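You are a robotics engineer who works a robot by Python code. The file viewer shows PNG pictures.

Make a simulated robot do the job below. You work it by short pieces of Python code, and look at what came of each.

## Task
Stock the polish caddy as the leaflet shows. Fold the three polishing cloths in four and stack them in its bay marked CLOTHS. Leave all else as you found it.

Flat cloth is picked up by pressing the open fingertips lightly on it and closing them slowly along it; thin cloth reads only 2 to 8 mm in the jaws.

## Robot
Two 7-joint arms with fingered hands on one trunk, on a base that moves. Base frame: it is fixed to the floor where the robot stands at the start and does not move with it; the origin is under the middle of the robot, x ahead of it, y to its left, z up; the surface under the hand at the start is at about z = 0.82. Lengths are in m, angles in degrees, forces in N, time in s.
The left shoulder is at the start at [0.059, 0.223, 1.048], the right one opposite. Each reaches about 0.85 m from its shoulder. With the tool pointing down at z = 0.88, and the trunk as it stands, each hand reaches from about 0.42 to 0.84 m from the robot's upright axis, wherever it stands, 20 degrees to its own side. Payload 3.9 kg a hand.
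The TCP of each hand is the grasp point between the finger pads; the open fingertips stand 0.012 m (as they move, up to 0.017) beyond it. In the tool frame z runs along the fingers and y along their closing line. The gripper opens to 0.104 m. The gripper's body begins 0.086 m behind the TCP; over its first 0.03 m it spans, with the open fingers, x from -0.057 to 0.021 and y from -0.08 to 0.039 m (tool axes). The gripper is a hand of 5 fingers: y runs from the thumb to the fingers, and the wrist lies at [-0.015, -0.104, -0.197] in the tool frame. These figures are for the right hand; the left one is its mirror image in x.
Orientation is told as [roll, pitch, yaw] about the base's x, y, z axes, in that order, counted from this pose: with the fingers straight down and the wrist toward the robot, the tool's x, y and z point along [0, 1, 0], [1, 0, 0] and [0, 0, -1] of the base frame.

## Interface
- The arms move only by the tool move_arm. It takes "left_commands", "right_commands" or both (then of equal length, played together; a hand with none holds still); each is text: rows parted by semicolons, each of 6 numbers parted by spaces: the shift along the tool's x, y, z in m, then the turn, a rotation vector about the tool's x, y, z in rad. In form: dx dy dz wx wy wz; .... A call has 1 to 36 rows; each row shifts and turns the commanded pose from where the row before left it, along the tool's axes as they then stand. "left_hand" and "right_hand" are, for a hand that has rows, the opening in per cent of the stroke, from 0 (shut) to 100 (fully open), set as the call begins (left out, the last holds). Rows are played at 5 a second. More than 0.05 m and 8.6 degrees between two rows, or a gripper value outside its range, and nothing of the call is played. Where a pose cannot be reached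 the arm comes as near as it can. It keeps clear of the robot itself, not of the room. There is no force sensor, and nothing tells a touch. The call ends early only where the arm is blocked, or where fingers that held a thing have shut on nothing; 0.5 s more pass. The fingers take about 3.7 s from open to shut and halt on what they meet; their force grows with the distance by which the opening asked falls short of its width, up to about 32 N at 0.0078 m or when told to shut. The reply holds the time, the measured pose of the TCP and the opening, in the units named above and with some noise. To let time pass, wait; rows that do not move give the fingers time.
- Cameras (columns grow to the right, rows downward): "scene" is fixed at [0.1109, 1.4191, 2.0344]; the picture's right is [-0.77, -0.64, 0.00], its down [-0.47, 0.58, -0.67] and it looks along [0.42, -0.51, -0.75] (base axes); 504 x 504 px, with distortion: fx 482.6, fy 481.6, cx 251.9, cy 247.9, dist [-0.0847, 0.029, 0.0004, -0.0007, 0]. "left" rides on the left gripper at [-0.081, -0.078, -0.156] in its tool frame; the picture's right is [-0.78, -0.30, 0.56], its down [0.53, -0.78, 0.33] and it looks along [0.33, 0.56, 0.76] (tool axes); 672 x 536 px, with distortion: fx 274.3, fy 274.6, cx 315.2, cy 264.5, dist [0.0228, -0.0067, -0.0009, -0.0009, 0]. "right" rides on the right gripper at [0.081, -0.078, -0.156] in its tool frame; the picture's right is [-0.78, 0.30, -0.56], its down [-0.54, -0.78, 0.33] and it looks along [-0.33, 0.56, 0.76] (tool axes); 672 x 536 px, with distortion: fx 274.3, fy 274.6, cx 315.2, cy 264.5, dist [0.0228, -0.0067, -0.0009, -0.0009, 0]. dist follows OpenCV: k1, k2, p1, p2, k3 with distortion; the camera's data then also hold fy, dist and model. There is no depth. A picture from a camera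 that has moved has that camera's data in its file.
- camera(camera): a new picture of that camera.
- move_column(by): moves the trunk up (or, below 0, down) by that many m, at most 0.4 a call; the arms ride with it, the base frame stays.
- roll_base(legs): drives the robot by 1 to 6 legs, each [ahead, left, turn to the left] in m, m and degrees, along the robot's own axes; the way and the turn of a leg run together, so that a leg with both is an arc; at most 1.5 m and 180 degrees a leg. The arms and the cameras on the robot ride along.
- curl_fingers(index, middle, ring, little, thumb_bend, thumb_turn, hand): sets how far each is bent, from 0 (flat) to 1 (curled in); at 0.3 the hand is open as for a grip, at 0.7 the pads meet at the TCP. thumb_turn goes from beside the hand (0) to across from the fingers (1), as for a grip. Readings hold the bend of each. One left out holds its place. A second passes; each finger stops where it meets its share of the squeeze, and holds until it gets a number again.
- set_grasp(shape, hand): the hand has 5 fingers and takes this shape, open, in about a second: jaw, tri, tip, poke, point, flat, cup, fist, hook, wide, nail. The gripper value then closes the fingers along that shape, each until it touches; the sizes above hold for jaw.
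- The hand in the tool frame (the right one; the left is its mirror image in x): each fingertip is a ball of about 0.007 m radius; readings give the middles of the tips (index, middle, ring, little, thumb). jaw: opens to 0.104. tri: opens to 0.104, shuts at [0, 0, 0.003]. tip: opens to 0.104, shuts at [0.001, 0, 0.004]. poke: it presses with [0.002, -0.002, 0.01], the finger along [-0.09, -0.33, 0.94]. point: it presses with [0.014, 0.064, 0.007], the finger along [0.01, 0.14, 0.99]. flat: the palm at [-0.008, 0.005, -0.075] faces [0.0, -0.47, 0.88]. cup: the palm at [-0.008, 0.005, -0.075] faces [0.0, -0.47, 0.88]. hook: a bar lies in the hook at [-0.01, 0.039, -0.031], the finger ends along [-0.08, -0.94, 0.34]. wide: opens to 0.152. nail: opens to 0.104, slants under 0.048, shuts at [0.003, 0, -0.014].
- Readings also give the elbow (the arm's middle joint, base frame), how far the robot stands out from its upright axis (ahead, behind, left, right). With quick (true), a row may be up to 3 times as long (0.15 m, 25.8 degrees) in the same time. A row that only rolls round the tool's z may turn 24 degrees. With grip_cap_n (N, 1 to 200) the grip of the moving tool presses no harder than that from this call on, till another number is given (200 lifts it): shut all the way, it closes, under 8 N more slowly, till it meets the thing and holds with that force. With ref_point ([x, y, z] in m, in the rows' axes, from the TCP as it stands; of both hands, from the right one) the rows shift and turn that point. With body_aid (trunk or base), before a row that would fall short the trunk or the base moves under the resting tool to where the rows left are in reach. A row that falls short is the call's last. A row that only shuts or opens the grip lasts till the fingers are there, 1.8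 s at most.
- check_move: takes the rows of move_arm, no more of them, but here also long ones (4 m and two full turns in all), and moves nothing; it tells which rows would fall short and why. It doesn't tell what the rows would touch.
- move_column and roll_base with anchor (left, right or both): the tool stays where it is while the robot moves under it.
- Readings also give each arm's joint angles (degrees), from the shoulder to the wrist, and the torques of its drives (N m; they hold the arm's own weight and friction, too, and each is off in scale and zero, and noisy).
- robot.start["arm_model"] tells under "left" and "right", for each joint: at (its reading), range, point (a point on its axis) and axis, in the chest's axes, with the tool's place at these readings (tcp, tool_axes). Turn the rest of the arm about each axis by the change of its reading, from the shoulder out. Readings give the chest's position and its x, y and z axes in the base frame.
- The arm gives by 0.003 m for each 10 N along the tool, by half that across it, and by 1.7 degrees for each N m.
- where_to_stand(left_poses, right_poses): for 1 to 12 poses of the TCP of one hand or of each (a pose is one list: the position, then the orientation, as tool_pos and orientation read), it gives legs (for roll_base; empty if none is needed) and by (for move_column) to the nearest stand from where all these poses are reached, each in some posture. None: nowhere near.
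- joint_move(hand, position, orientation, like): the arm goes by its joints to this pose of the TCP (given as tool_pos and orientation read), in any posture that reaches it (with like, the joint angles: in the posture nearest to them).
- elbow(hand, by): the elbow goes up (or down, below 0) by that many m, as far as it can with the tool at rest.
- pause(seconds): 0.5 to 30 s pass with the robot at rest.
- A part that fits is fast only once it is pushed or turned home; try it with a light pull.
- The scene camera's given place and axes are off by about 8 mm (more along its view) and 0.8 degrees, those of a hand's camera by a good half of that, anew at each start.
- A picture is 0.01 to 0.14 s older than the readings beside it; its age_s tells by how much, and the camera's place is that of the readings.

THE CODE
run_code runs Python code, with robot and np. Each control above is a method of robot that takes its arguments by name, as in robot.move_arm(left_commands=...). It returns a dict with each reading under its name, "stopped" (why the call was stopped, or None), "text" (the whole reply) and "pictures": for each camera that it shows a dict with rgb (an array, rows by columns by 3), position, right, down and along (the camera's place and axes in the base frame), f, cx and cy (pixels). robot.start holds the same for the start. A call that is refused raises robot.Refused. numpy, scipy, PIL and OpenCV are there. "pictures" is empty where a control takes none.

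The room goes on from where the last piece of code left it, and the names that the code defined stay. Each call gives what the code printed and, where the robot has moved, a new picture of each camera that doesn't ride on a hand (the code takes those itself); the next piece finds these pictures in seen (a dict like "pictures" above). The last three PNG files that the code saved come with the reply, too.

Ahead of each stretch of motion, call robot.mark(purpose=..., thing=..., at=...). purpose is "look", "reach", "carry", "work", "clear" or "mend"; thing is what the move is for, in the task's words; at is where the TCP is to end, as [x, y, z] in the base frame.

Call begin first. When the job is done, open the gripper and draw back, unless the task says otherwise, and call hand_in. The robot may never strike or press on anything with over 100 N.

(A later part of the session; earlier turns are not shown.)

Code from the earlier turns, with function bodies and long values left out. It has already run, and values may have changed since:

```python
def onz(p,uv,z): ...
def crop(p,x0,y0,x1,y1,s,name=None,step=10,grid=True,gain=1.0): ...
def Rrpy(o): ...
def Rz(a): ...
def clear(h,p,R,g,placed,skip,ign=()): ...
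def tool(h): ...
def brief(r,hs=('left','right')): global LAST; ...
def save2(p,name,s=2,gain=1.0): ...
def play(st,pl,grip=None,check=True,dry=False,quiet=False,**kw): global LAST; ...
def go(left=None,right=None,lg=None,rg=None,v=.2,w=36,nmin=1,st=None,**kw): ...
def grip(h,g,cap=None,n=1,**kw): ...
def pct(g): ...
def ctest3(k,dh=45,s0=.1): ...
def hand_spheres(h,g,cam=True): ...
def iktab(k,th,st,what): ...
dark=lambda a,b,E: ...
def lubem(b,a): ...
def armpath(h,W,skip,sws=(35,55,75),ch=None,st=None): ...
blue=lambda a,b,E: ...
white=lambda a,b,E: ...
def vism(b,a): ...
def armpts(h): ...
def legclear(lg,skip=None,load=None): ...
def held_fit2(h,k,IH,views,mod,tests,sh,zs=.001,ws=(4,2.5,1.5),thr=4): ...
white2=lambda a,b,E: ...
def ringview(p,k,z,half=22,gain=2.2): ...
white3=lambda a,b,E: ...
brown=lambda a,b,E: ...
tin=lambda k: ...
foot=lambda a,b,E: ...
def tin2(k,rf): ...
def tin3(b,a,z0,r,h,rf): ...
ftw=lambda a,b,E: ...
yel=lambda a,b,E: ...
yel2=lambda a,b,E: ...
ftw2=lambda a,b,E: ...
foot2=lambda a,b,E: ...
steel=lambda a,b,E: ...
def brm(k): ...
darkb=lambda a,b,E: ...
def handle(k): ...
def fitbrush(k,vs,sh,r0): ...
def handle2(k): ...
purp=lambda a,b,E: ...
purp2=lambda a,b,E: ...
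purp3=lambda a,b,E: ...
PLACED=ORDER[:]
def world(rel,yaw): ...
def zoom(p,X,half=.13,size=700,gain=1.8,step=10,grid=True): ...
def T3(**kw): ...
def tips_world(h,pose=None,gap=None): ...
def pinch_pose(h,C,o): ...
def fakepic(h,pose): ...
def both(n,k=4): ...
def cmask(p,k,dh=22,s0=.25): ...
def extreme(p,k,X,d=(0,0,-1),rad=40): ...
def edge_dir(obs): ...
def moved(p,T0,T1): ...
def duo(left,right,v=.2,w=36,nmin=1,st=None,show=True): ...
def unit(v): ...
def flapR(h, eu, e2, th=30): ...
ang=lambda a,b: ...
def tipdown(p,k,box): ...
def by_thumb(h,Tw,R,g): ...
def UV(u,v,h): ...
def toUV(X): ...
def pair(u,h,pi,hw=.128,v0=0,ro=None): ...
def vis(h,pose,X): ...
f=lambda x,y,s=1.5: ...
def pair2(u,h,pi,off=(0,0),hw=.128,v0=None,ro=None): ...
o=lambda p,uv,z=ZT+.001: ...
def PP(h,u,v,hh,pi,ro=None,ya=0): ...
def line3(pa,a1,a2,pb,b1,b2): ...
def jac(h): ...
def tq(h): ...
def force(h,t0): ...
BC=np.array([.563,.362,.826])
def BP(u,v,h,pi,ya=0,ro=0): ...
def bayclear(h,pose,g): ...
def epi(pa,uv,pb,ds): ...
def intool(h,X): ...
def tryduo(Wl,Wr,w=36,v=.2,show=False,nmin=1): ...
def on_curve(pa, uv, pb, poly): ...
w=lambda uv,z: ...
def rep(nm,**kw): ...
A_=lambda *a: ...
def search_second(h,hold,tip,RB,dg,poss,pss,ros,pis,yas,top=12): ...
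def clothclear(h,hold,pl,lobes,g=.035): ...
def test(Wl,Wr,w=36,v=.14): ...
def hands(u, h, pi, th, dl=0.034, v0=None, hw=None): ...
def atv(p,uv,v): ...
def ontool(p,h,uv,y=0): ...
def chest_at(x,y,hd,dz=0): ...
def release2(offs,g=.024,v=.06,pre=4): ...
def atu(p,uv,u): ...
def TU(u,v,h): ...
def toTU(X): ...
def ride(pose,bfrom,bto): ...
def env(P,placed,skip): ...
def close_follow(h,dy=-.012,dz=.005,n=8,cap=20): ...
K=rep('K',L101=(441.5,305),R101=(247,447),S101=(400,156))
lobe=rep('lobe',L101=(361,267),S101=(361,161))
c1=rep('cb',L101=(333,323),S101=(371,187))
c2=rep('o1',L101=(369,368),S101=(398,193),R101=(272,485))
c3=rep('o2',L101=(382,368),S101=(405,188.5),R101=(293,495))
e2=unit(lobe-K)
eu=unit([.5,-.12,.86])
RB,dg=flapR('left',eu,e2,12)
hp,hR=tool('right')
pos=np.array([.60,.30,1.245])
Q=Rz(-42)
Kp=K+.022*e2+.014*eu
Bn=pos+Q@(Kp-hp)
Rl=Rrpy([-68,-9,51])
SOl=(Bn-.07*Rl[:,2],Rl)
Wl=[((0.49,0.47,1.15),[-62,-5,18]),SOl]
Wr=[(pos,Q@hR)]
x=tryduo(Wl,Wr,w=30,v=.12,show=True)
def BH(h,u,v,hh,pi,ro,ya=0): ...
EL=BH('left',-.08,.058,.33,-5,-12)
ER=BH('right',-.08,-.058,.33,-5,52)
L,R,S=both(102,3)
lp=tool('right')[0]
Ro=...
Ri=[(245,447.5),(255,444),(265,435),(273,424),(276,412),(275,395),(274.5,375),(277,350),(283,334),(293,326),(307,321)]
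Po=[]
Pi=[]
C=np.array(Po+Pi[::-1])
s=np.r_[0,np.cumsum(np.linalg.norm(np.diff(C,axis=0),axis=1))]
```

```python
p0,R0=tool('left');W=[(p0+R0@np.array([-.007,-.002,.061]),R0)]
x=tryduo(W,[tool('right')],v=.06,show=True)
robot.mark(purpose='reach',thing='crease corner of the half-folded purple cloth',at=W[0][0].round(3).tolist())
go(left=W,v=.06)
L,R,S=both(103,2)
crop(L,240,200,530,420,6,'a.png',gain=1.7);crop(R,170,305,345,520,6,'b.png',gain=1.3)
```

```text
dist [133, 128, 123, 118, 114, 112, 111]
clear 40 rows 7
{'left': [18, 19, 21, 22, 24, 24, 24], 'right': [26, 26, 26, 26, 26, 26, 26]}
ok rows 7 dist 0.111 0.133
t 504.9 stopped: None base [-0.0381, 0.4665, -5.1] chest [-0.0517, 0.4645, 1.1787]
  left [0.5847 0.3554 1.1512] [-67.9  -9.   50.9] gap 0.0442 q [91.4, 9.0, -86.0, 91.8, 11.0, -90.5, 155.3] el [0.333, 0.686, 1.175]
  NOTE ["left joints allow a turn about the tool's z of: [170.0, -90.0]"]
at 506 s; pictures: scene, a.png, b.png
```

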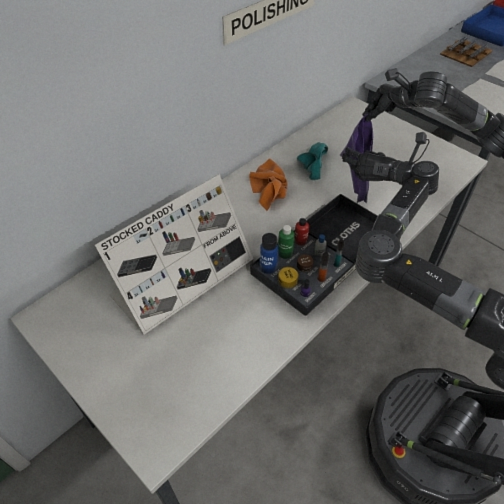

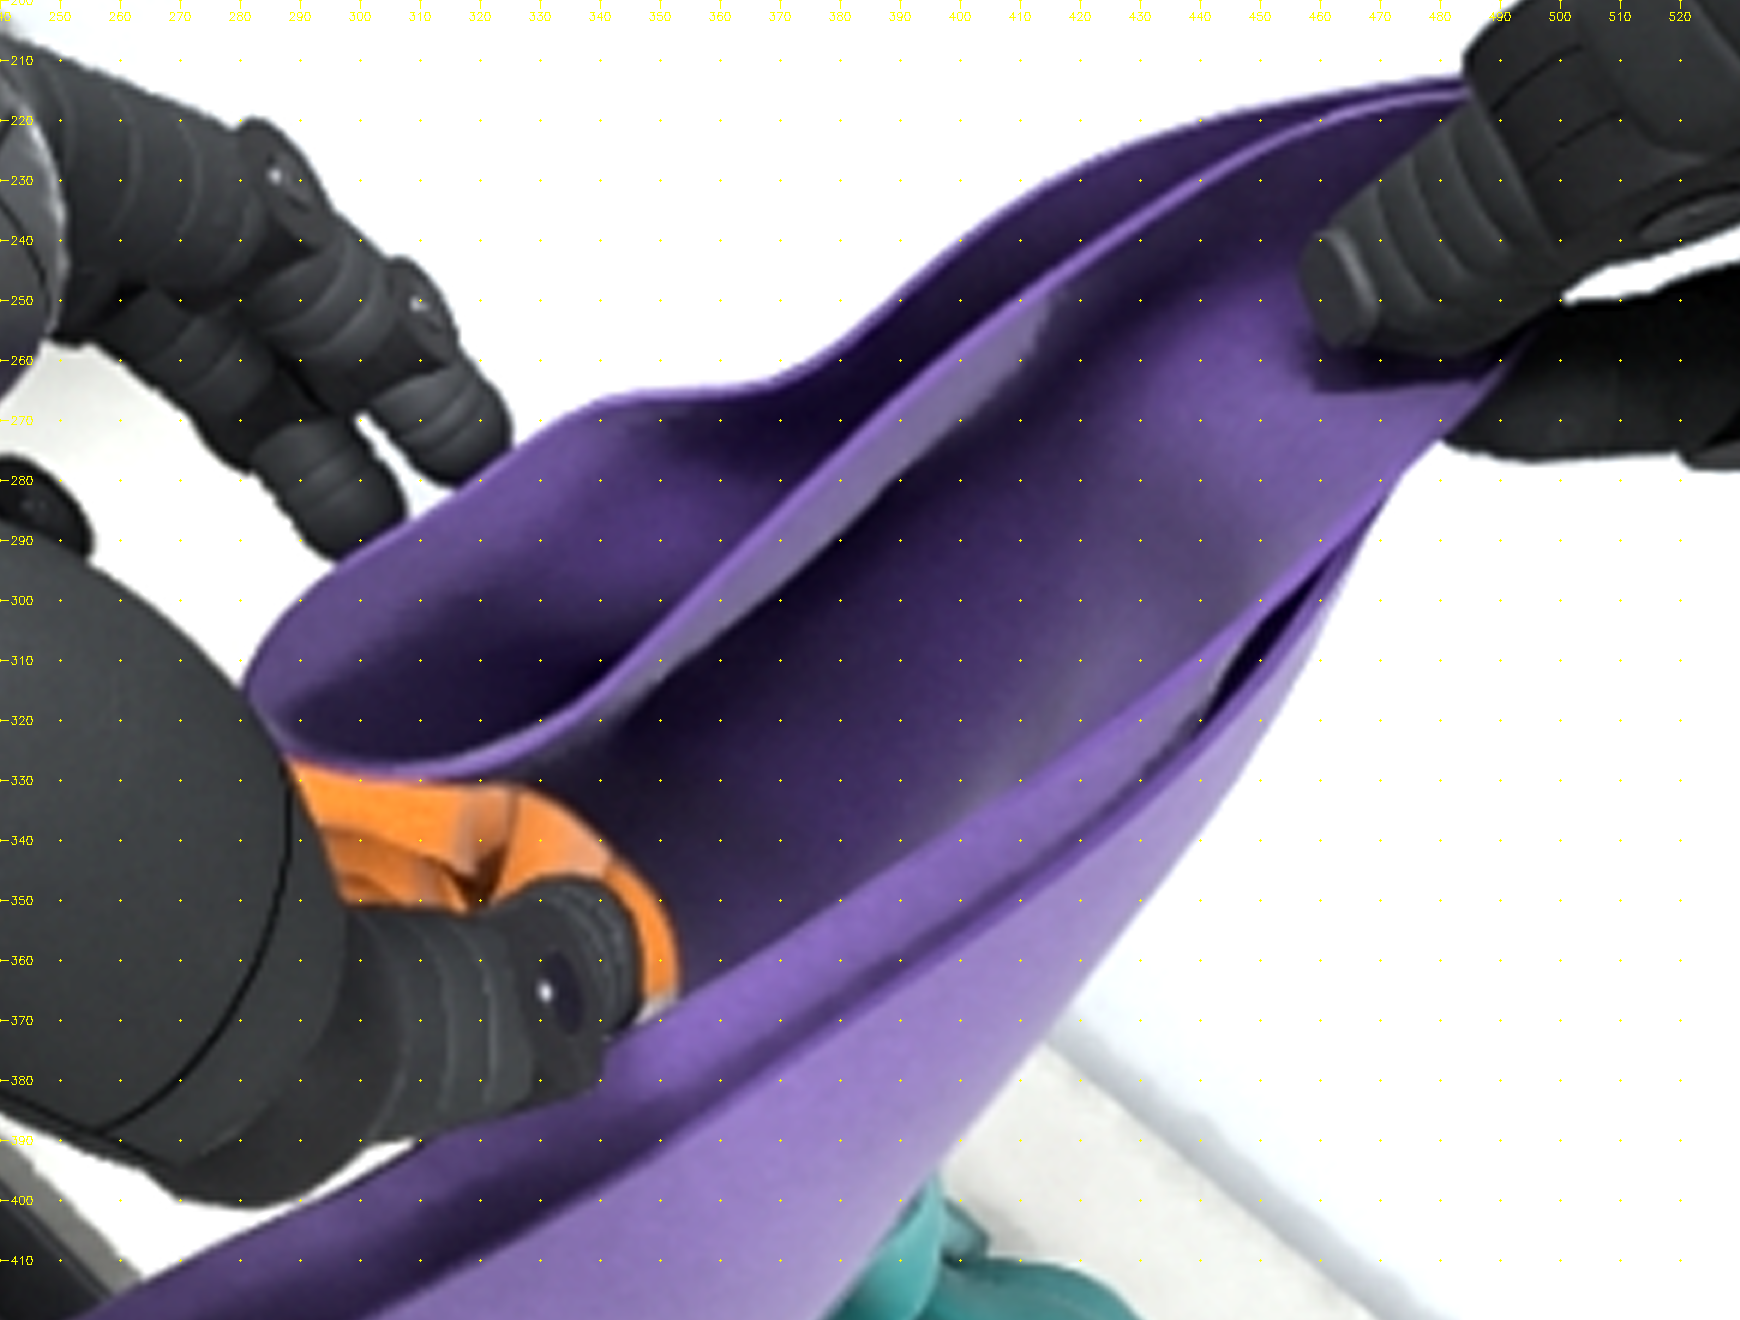

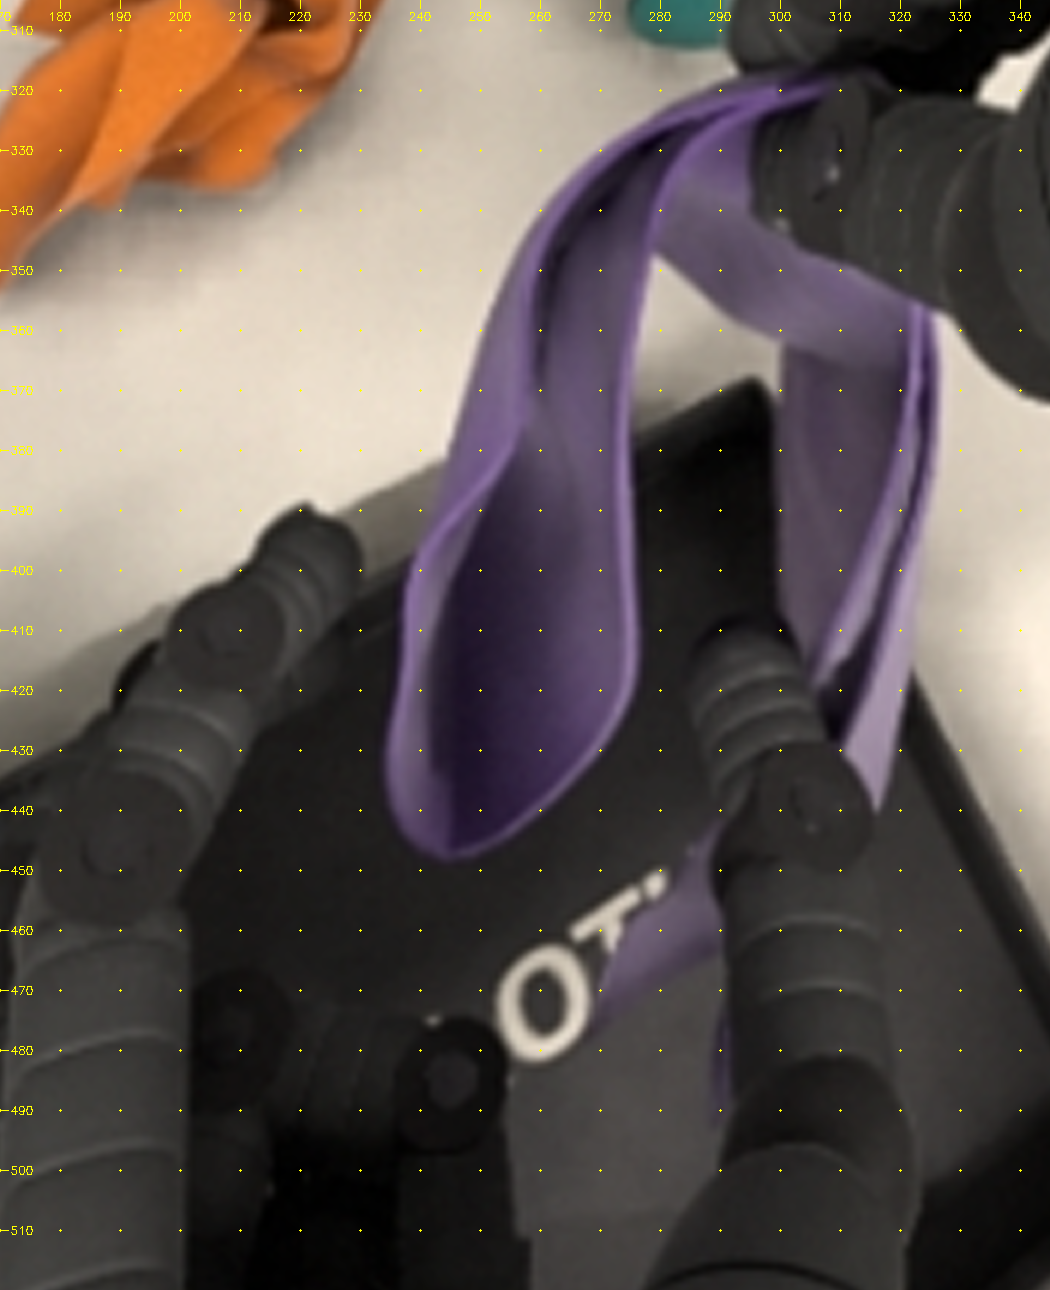

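```python
grip('left',0,cap=20);brief(robot.pause(seconds=.5),())
L,R,S=both(104,2)
crop(L,240,200,530,420,6,'a.png',gain=1.7);crop(R,170,305,345,520,6,'b.png',gain=1.3)
```

```text
t 508.7 stopped: None base [-0.0381, 0.4665, -5.1] chest [-0.0517, 0.4645, 1.1787]
  left [0.5847 0.3555 1.1512] [-67.9  -9.   50.9] gap 0.0 q [91.4, 9.0, -85.9, 91.9, 11.0, -90.5, 155.3] el [0.333, 0.687, 1.175]
  NOTE ["left joints allow a turn about the tool's z of: [170.0, -90.0]"]
  tips [[-0.0087, 0.004, 0.0034], [0.0079, 0.0035, 0.0062], [0.0244, -0.0071, -0.0603], [0.036, -0.0068, -0.0673], [0.0006, -0.0108, 0.0035]] bend [0.7, 0.7, 0.98, 1.0, 0.7, 1.0]
t 509.8 stopped: None base [-0.0381, 0.4665, -5.1] chest [-0.0517, 0.4645, 1.1787]
at 511 s; pictures: scene, a.png, b.png
```

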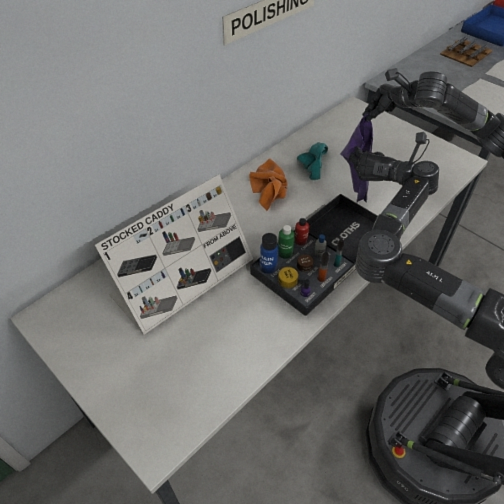

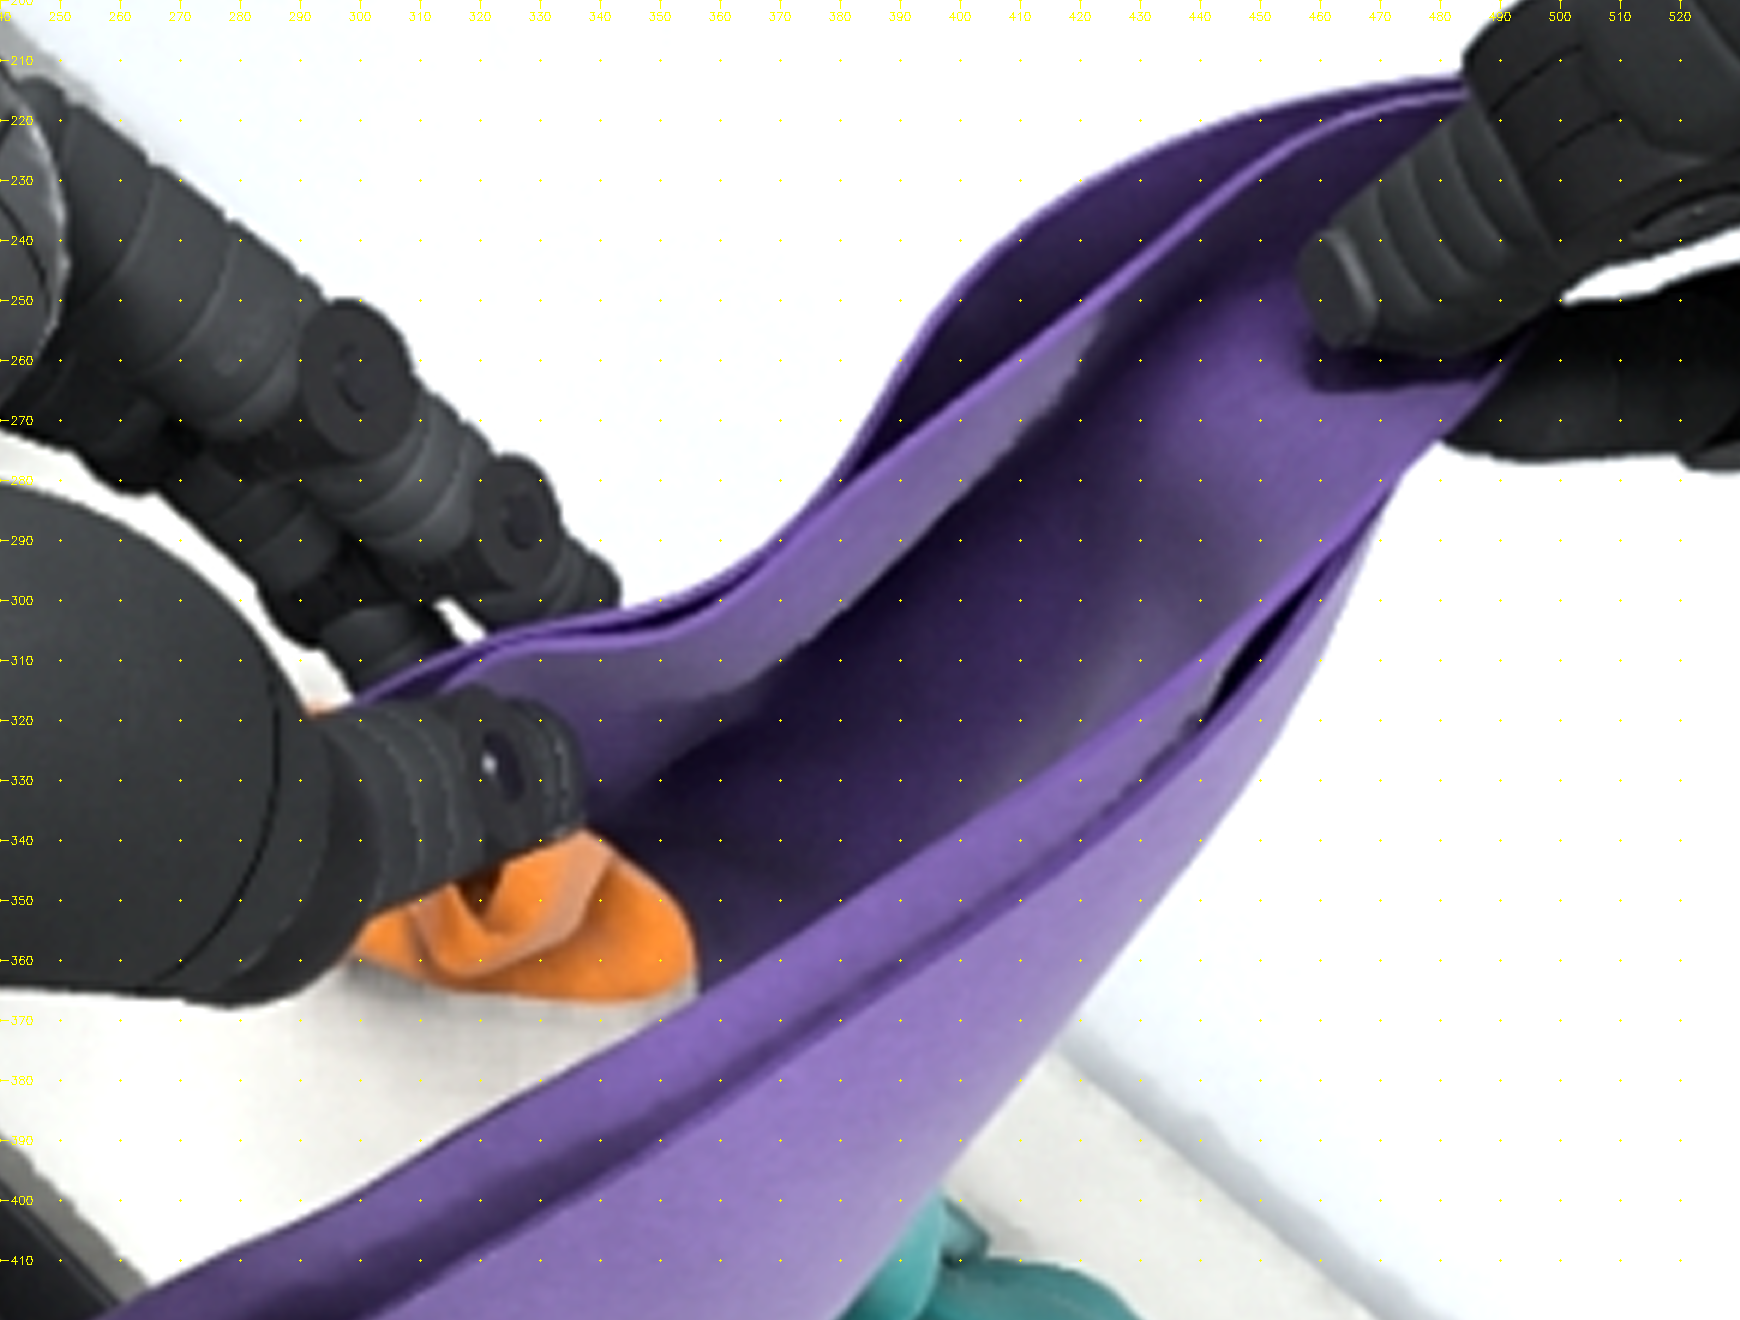

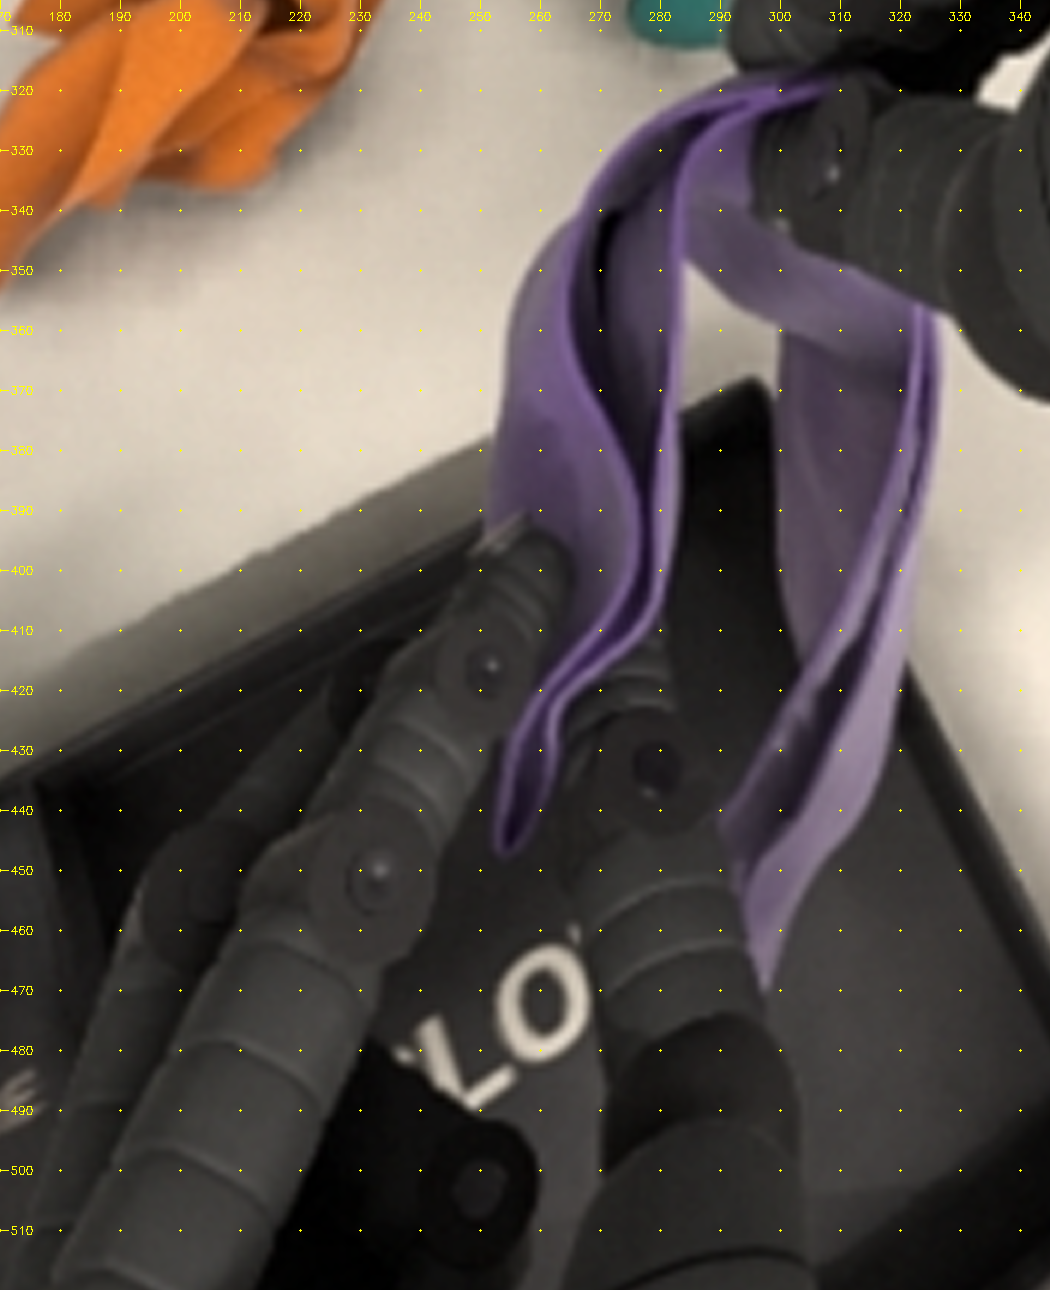

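```python
for u,h in((-.05,.022),(-.05,.03),(.085,.11)):
  for pi in(-20,-10,0):
    print(u,h,pi,'L',{ro:min(bayclear('left',BH('left',u,.055,h,pi,ro),.02).items(),key=lambda k:k[1] if k[0]!='floor' else 99) for ro in(0,-8,-16)},'R',{ro:min(bayclear('right',BH('right',u,-.055,h,pi,ro),.02).items(),key=lambda k:k[1] if k[0]!='floor' else 99) for ro in(30,40,50)})
def hh(a,b,g=.02):
    A=hand_spheres('left',g);B=hand_spheres('right',g);PA=A[:,:3]@a[1].T+a[0];PB=B[:,:3]@b[1].T+b[0]
    return round((np.linalg.norm(PA[:,None]-PB[None],axis=2)-A[:,3][:,None]-B[:,3][None]).min()*1000)
print({(rl,rr):hh(BH('left',0,.055,.1,-5,rl),BH('right',0,-.055,.1,-5,rr)) for rl in(0,-8) for rr in(25,35,45)})
```

```text
-0.05 0.022 -20 L {0: ('front', 7), -8: ('front', 7), -16: ('deck', 2)} R {30: ('right', -10), 40: ('right', -11), 50: ('right', -11)}
-0.05 0.022 -10 L {0: ('deck', 15), -8: ('deck', 8), -16: ('deck', 0)} R {30: ('right', -11), 40: ('right', -11), 50: ('right', -12)}
-0.05 0.022 0 L {0: ('deck', 13), -8: ('deck', 5), -16: ('deck', -2)} R {30: ('right', -11), 40: ('right', -11), 50: ('right', -12)}
-0.05 0.03 -20 L {0: ('front', 13), -8: ('front', 13), -16: ('items', 5)} R {30: ('right', -2), 40: ('right', -11), 50: ('right', -11)}
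-0.05 0.03 -10 L {0: ('front', 20), -8: ('deck', 15), -16: ('items', 3)} R {30: ('right', -5), 40: ('right', -11), 50: ('right', -11)}
-0.05 0.03 0 L {0: ('deck', 20), -8: ('deck', 13), -16: ('items', 2)} R {30: ('right', -8), 40: ('right', -11), 50: ('right', -11)}
0.085 0.11 -20 L {0: ('items', 43), -8: ('items', 36), -16: ('items', 29)} R {30: ('back', 65), 40: ('back', 64), 50: ('back', 60)}
0.085 0.11 -10 L {0: ('items', 44), -8: ('items', 37), -16: ('items', 30)} R {30: ('back', 62), 40: ('back', 61), 50: ('back', 57)}
0.085 0.11 0 L {0: ('items', 45), -8: ('items', 38), -16: ('items', 31)} R {30: ('back', 59), 40: ('back', 58), 50: ('right', 53)}
{(0, 25): -28, (0, 35): 0, (0, 45): 29, (-8, 25): -11, (-8, 35): 21, (-8, 45): 53}
at 511 s; pictures: none, as the robot has not moved
```

```python
def bc(h,pose,g=.02): 
    d=bayclear(h,pose,g);d.pop('floor');return min(d.items(),key=lambda k:k[1])
res=[]
for rr in(10,20,30,40):
  for pi in(-10,-20,-30):
    for ya in(0,15,30):
      for h in(.02,.025,.03,.035,.04,.045,.05,.055):
        P=BH('right',-.05,-.05,h,pi,rr,ya);c=bc('right',P)
        if c[1]>=3: break
      res.append((h,rr,pi,ya,c,[hh(BH('left',-.05,.06,.028,pi,-8,yl),P) for yl in(0,-15)]))
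for r in sorted(res,key=lambda r:r[0]):
    if max(r[-1])>=8: print(r)
print({(pi,yl):bc('left',BH('left',-.05,.06,.028,pi,-8,yl)) for pi in(-10,-20,-30) for yl in(0,-15)})
```

```text
(0.02, 10, -10, 30, ('right', 13), [6, 36])
(0.02, 10, -20, 15, ('front', 8), [-20, 17])
(0.02, 10, -20, 30, ('right', 10), [18, 56])
(0.02, 10, -30, 30, ('front', 3), [29, 63])
(0.02, 20, -10, 30, ('right', 4), [33, 55])
(0.025, 20, -10, 15, ('right', 5), [3, 35])
(0.025, 20, -20, 0, ('right', 3), [-28, 11])
(0.025, 20, -20, 15, ('right', 4), [10, 49])
(0.025, 20, -20, 30, ('right', 6), [47, 61])
(0.025, 20, -30, 30, ('right', 3), [59, 67])
(0.03, 10, -30, 15, ('front', 6), [-15, 28])
(0.03, 20, -30, 0, ('front', 3), [-27, 17])
(0.03, 20, -30, 15, ('front', 6), [16, 61])
(0.03, 30, -10, 30, ('right', 3), [64, 59])
(0.035, 30, -10, 15, ('right', 4), [36, 68])
(0.035, 30, -20, 0, ('right', 4), [7, 45])
(0.035, 30, -20, 15, ('right', 4), [43, 73])
(0.035, 30, -20, 30, ('right', 6), [74, 66])
(0.035, 30, -30, 0, ('right', 3), [7, 50])
(0.035, 30, -30, 15, ('right', 3), [49, 75])
(0.035, 30, -30, 30, ('right', 5), [77, 72])
(0.04, 30, -10, 0, ('right', 6), [8, 39])
(0.045, 40, -10, 15, ('right', 4), [68, 72])
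(0.045, 40, -10, 30, ('right', 6), [75, 64])
(0.045, 40, -20, 0, ('right', 4), [40, 76])
(0.045, 40, -20, 15, ('right', 4), [75, 73])
(0.045, 40, -20, 30, ('right', 6), [77, 69])
(0.045, 40, -30, 0, ('right', 4), [40, 78])
(0.045, 40, -30, 15, ('right', 4), [80, 75])
(0.045, 40, -30, 30, ('right', 6), [77, 72])
(0.05, 40, -10, 0, ('right', 6), [41, 72])
{(-10, 0): ('items', 11), (-10, -15): ('items', 1), (-20, 0): ('front', 11), (-20, -15): ('items', 1), (-30, 0): ('front', 2), (-30, -15): ('items', 2)}
at 511 s; pictures: none, as the robot has not moved
```

```python
VB=.005
EL=BH('left',-.075,VB+.055,.335,-5,-8);ER=BH('right',-.075,VB-.055,.335,-5,48)
Wl=[((.54,.395,1.155),[-40,-7,25]),EL];Wr=[((.545,.305,1.205),[40,-5,-28]),ER]
x=tryduo(Wl,Wr,w=30,v=.12,show=True)
print([bc('left',q,0) for q in x[1]['left']][::3])
```

```text
dist [110, 109, 108, 108, 107, 107, 107, 107, 107, 108, 108, 109, 111, 112, 113]
clear 30 rows 15
{'left': [25, 25, 27, 30, 30, 30, 30, 30, 30, 30, 30, 30, 30, 30, 30], 'right': [27, 30, 30, 30, 30, 30, 30, 30, 30, 30, 30, 30, 30, 30, 30]}
ok rows 15 dist 0.107 0.113
[('items', 180), ('items', 183), ('items', 186), ('items', 195), ('items', 194)]
at 511 s; pictures: scene
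```

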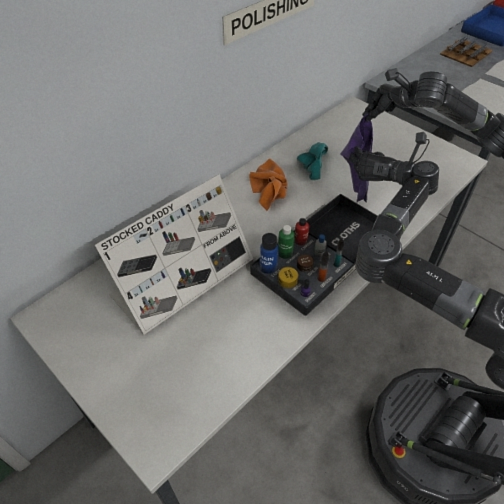

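```python
robot.mark(purpose='carry',thing='half-folded purple cloth to the CLOTHS bay',at=EL[0].round(3).tolist())
play(*x);brief(robot.pause(seconds=2.5))
L,R,S=both(105,3)
save2(L,'a.png',2,1.3);save2(R,'b.png',2);crop(S,320,100,460,260,7,'c.png',gain=1.4)
```

```text
t 514.9 stopped: None base [-0.0381, 0.4665, -5.1] chest [-0.0524, 0.4642, 1.1788]
  left [0.4928 0.4274 1.164 ] [-8.1 -4.9 -4.7] gap 0.0 q [109.1, 22.8, -81.0, 95.3, 68.9, -84.9, 75.6] el [0.309, 0.766, 1.272]
  right [0.4842 0.3171 1.1633] [48.  -4.9 -5. ] gap 0.0 q [71.8, 45.7, -43.5, 107.1, 73.3, -63.5, 67.9] el [0.174, -0.005, 1.109]
  NOTE ["left joints allow a turn about the tool's z of: [140.0, -100.0]", "right joints allow a turn about the tool's z of: [150.0, -150.0]"]
t 518.1 stopped: None base [-0.0381, 0.4665, -5.1] chest [-0.0525, 0.4642, 1.1788]
  left [0.4928 0.4274 1.164 ] [-8.1 -4.9 -4.7] gap 0.0 q [109.1, 22.8, -81.0, 95.3, 68.9, -84.9, 75.6] el [0.309, 0.766, 1.272]
  right [0.4842 0.3171 1.1632] [48.  -4.9 -5. ] gap 0.0 q [71.8, 45.7, -43.5, 107.1, 73.3, -63.5, 67.9] el [0.174, -0.005, 1.109]
at 520 s; pictures: scene, a.png, b.png, c.png
```

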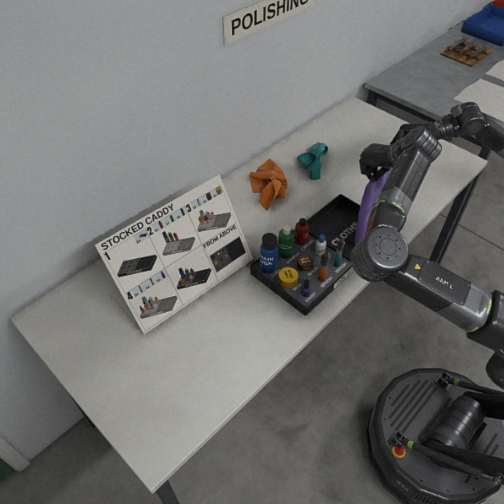

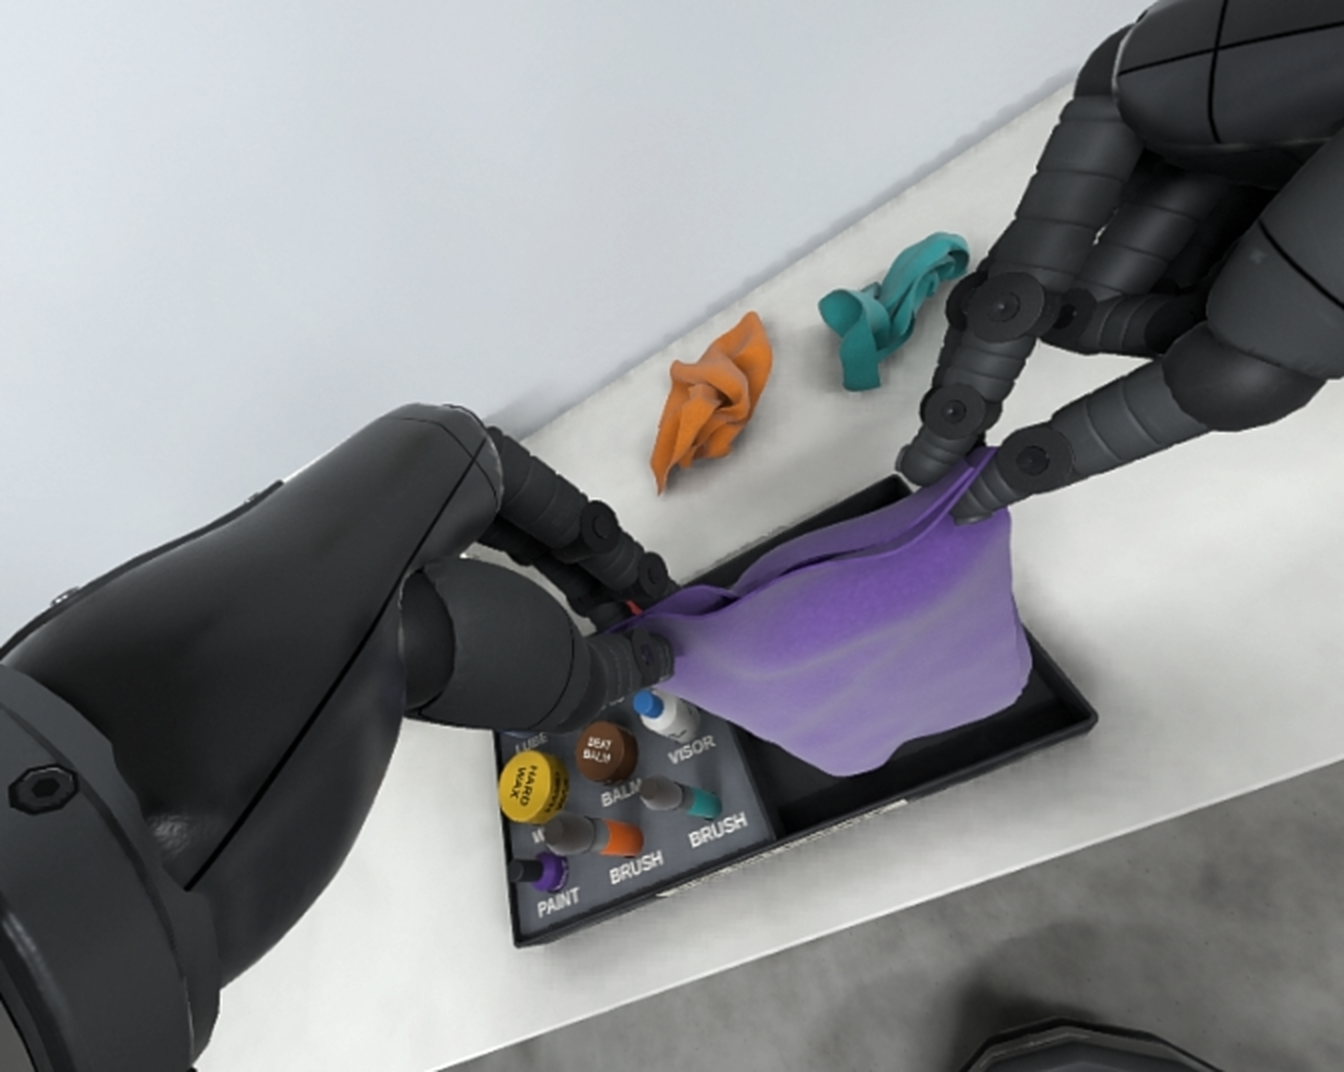

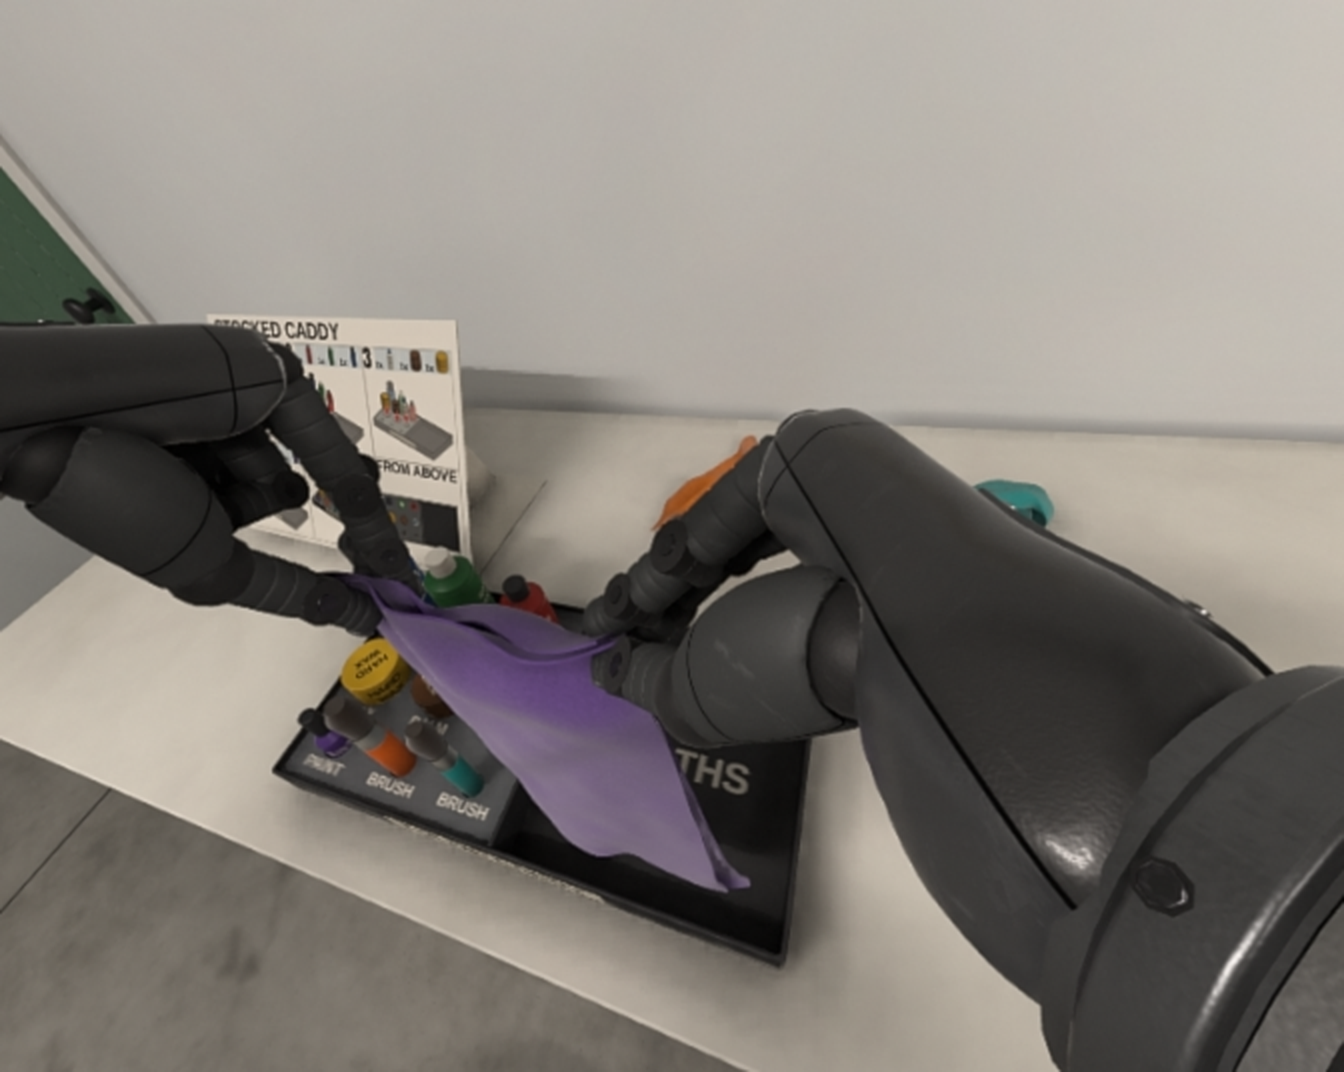

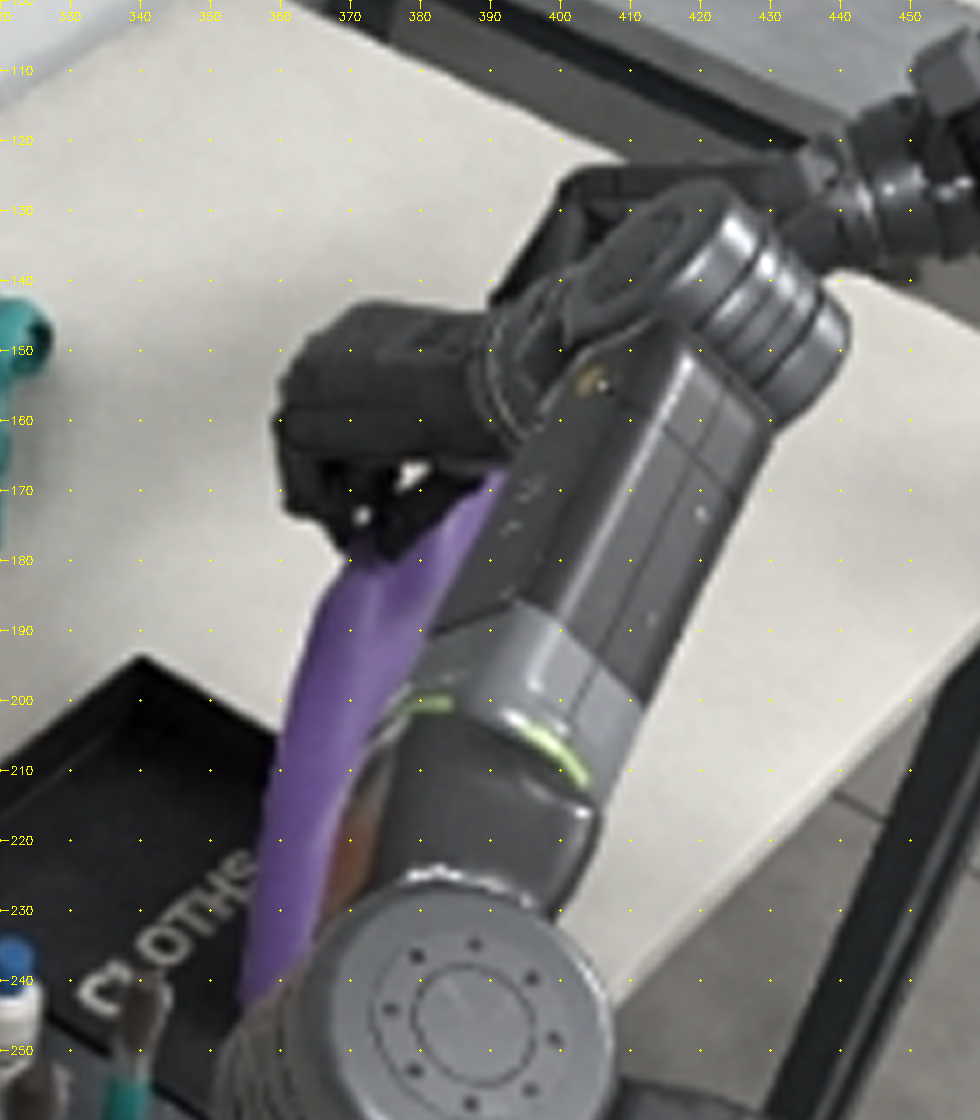

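```python
def toB(X): return ((np.array(X)-BC)@Rz(-5)).round(4)
crop(L,390,290,560,420,8,'a.png',gain=1.6);crop(R,260,380,410,490,9,'b.png',gain=1.6)
print(toB(T3(L105=(421,388),R105=(296,427))))
print(toB(T3(L105=(509,350),R105=(362,446))),toB(T3(L105=(516,333),R105=(375,442))))
print('bay corners',toB(T3(L105=(549.5,358),R105=(390.5,481))))
```

```text
[0.4903 0.4241 0.7799] [[0.8, 1.3], [0.3, -1.5]]
[-0.0778  0.0555 -0.0461]
[0.4627 0.2975 0.9036] [[0.3, 0.4], [0.1, -0.5]]
[0.47   0.2816 0.9187] [[2.0, 2.3], [0.2, -3.0]]
[-0.0943 -0.073   0.0776] [-0.0856 -0.0882  0.0927]
[0.4399 0.2614 0.8717] [[0.7, 0.9], [0.1, -1.1]]
bay corners [-0.1138 -0.1109  0.0457]
at 520 s; pictures: a.png, b.png
```

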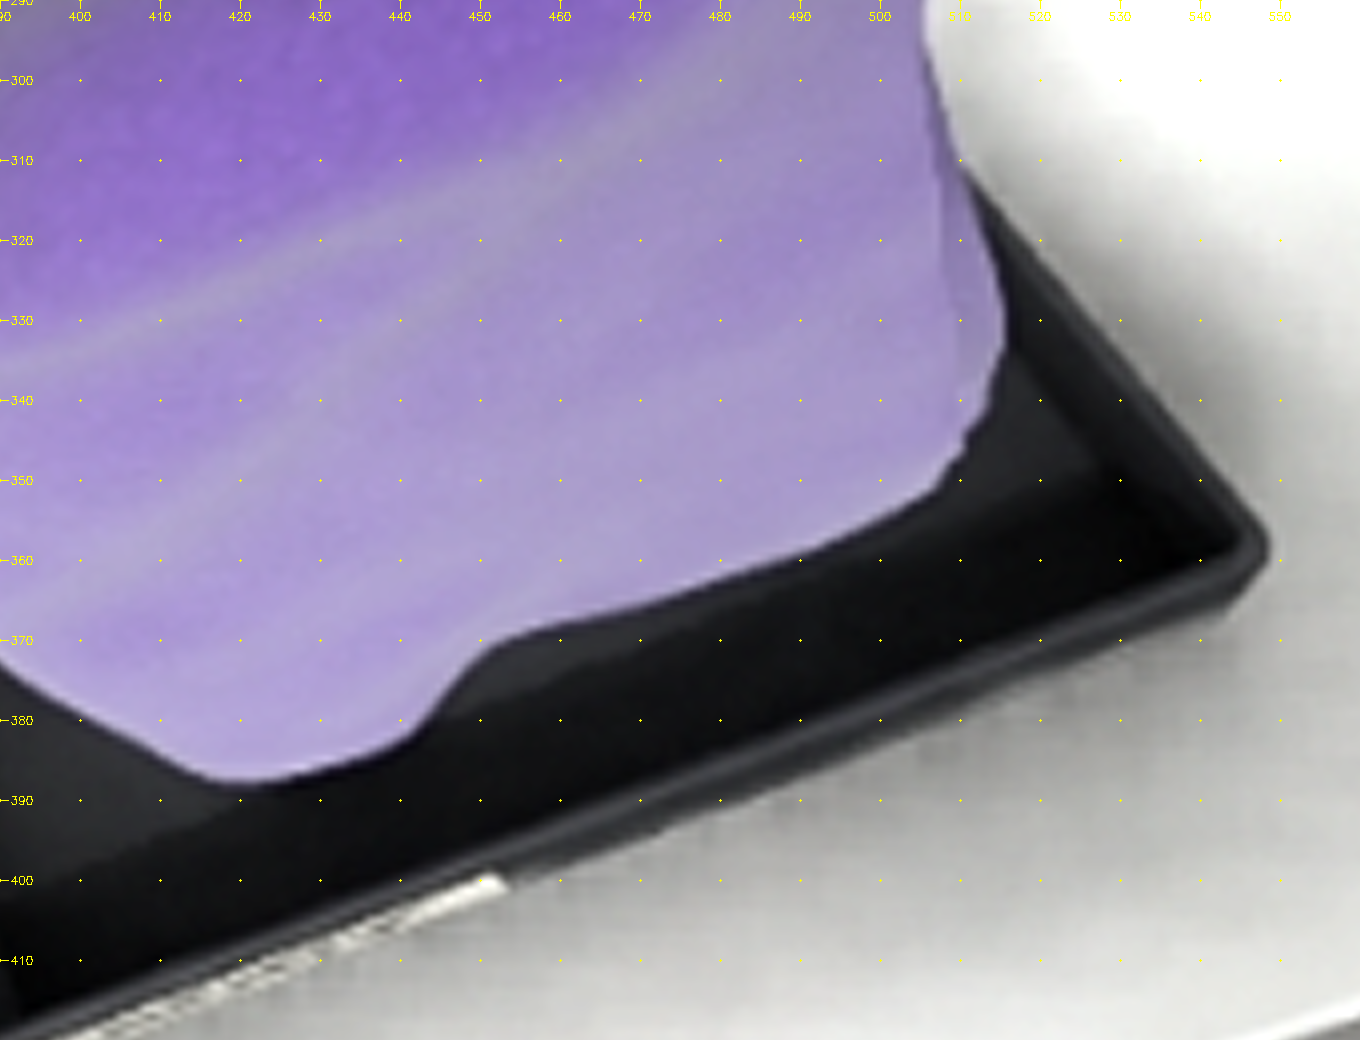

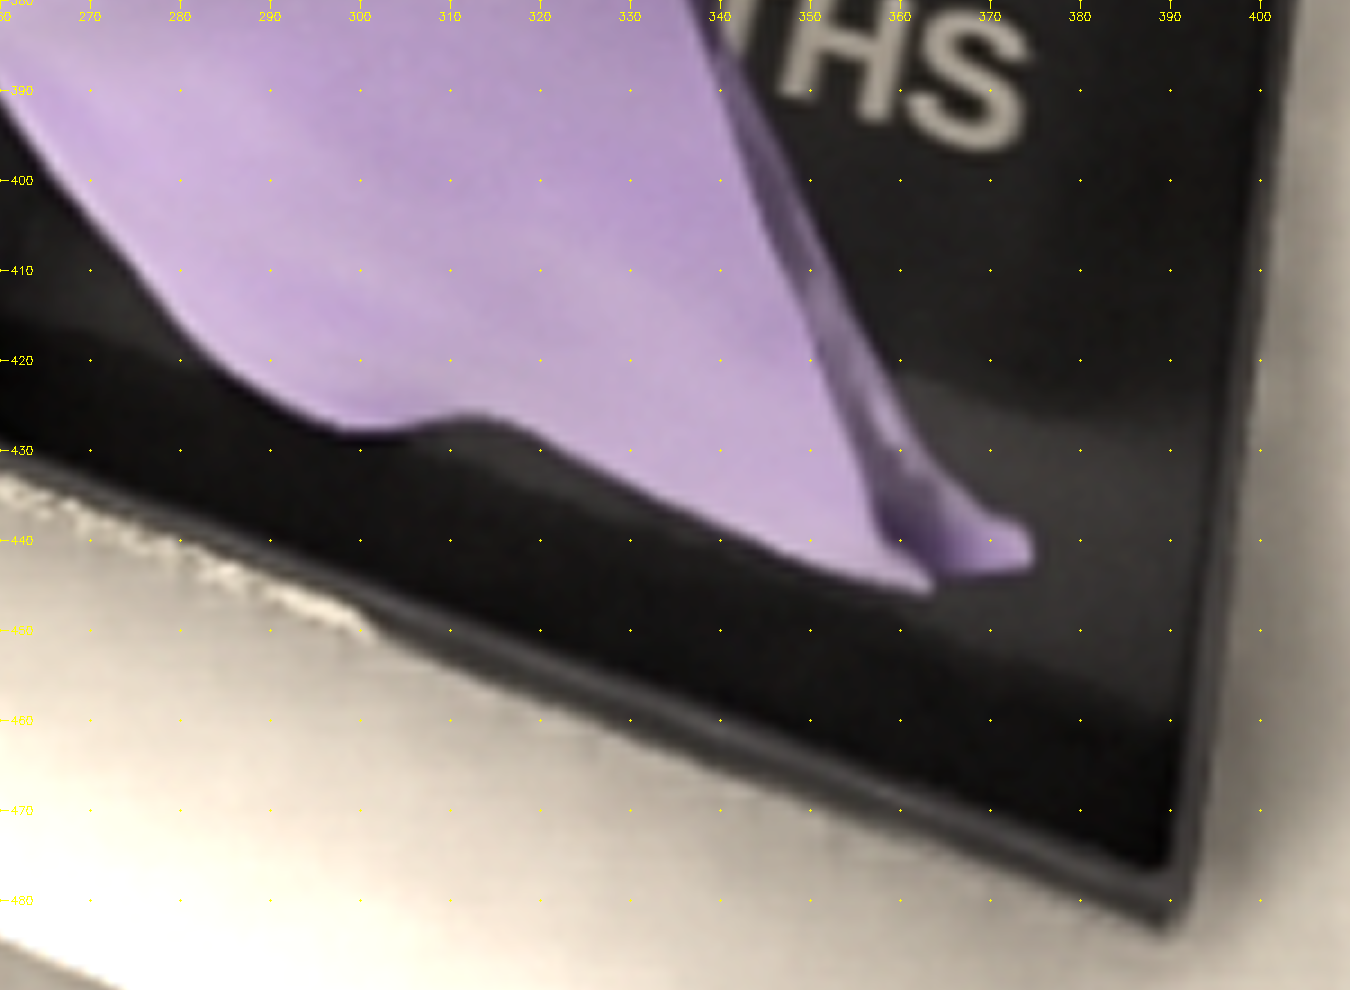

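```python
zh=BC[2]+.06
print('L',[toB(onz(L,np.array(uv,float),zh)).round(3).tolist() for uv in[(400,379),(420,388),(441,382),(452,370),(480,362),(507,351),(516,333)]])
print('R',[toB(onz(R,np.array(uv,float),zh)).round(3).tolist() for uv in[(283,420),(298,428),(313,426),(340,439),(363,445),(375,441)]])
print('S',toB(onz(S,np.array([354.5,243.]),zh)))
```

```text
L [[-0.073, 0.066, 0.06], [-0.093, 0.046, 0.06], [-0.096, 0.017, 0.06], [-0.087, -0.003, 0.06], [-0.091, -0.039, 0.06], [-0.091, -0.074, 0.06], [-0.076, -0.096, 0.06]]
R [[-0.094, 0.044, 0.06], [-0.097, 0.019, 0.06], [-0.088, -0.001, 0.06], [-0.093, -0.042, 0.06], [-0.09, -0.072, 0.06], [-0.082, -0.086, 0.06]]
S [-0.073   0.0639  0.06  ]
at 520 s; pictures: none, as the robot has not moved
```

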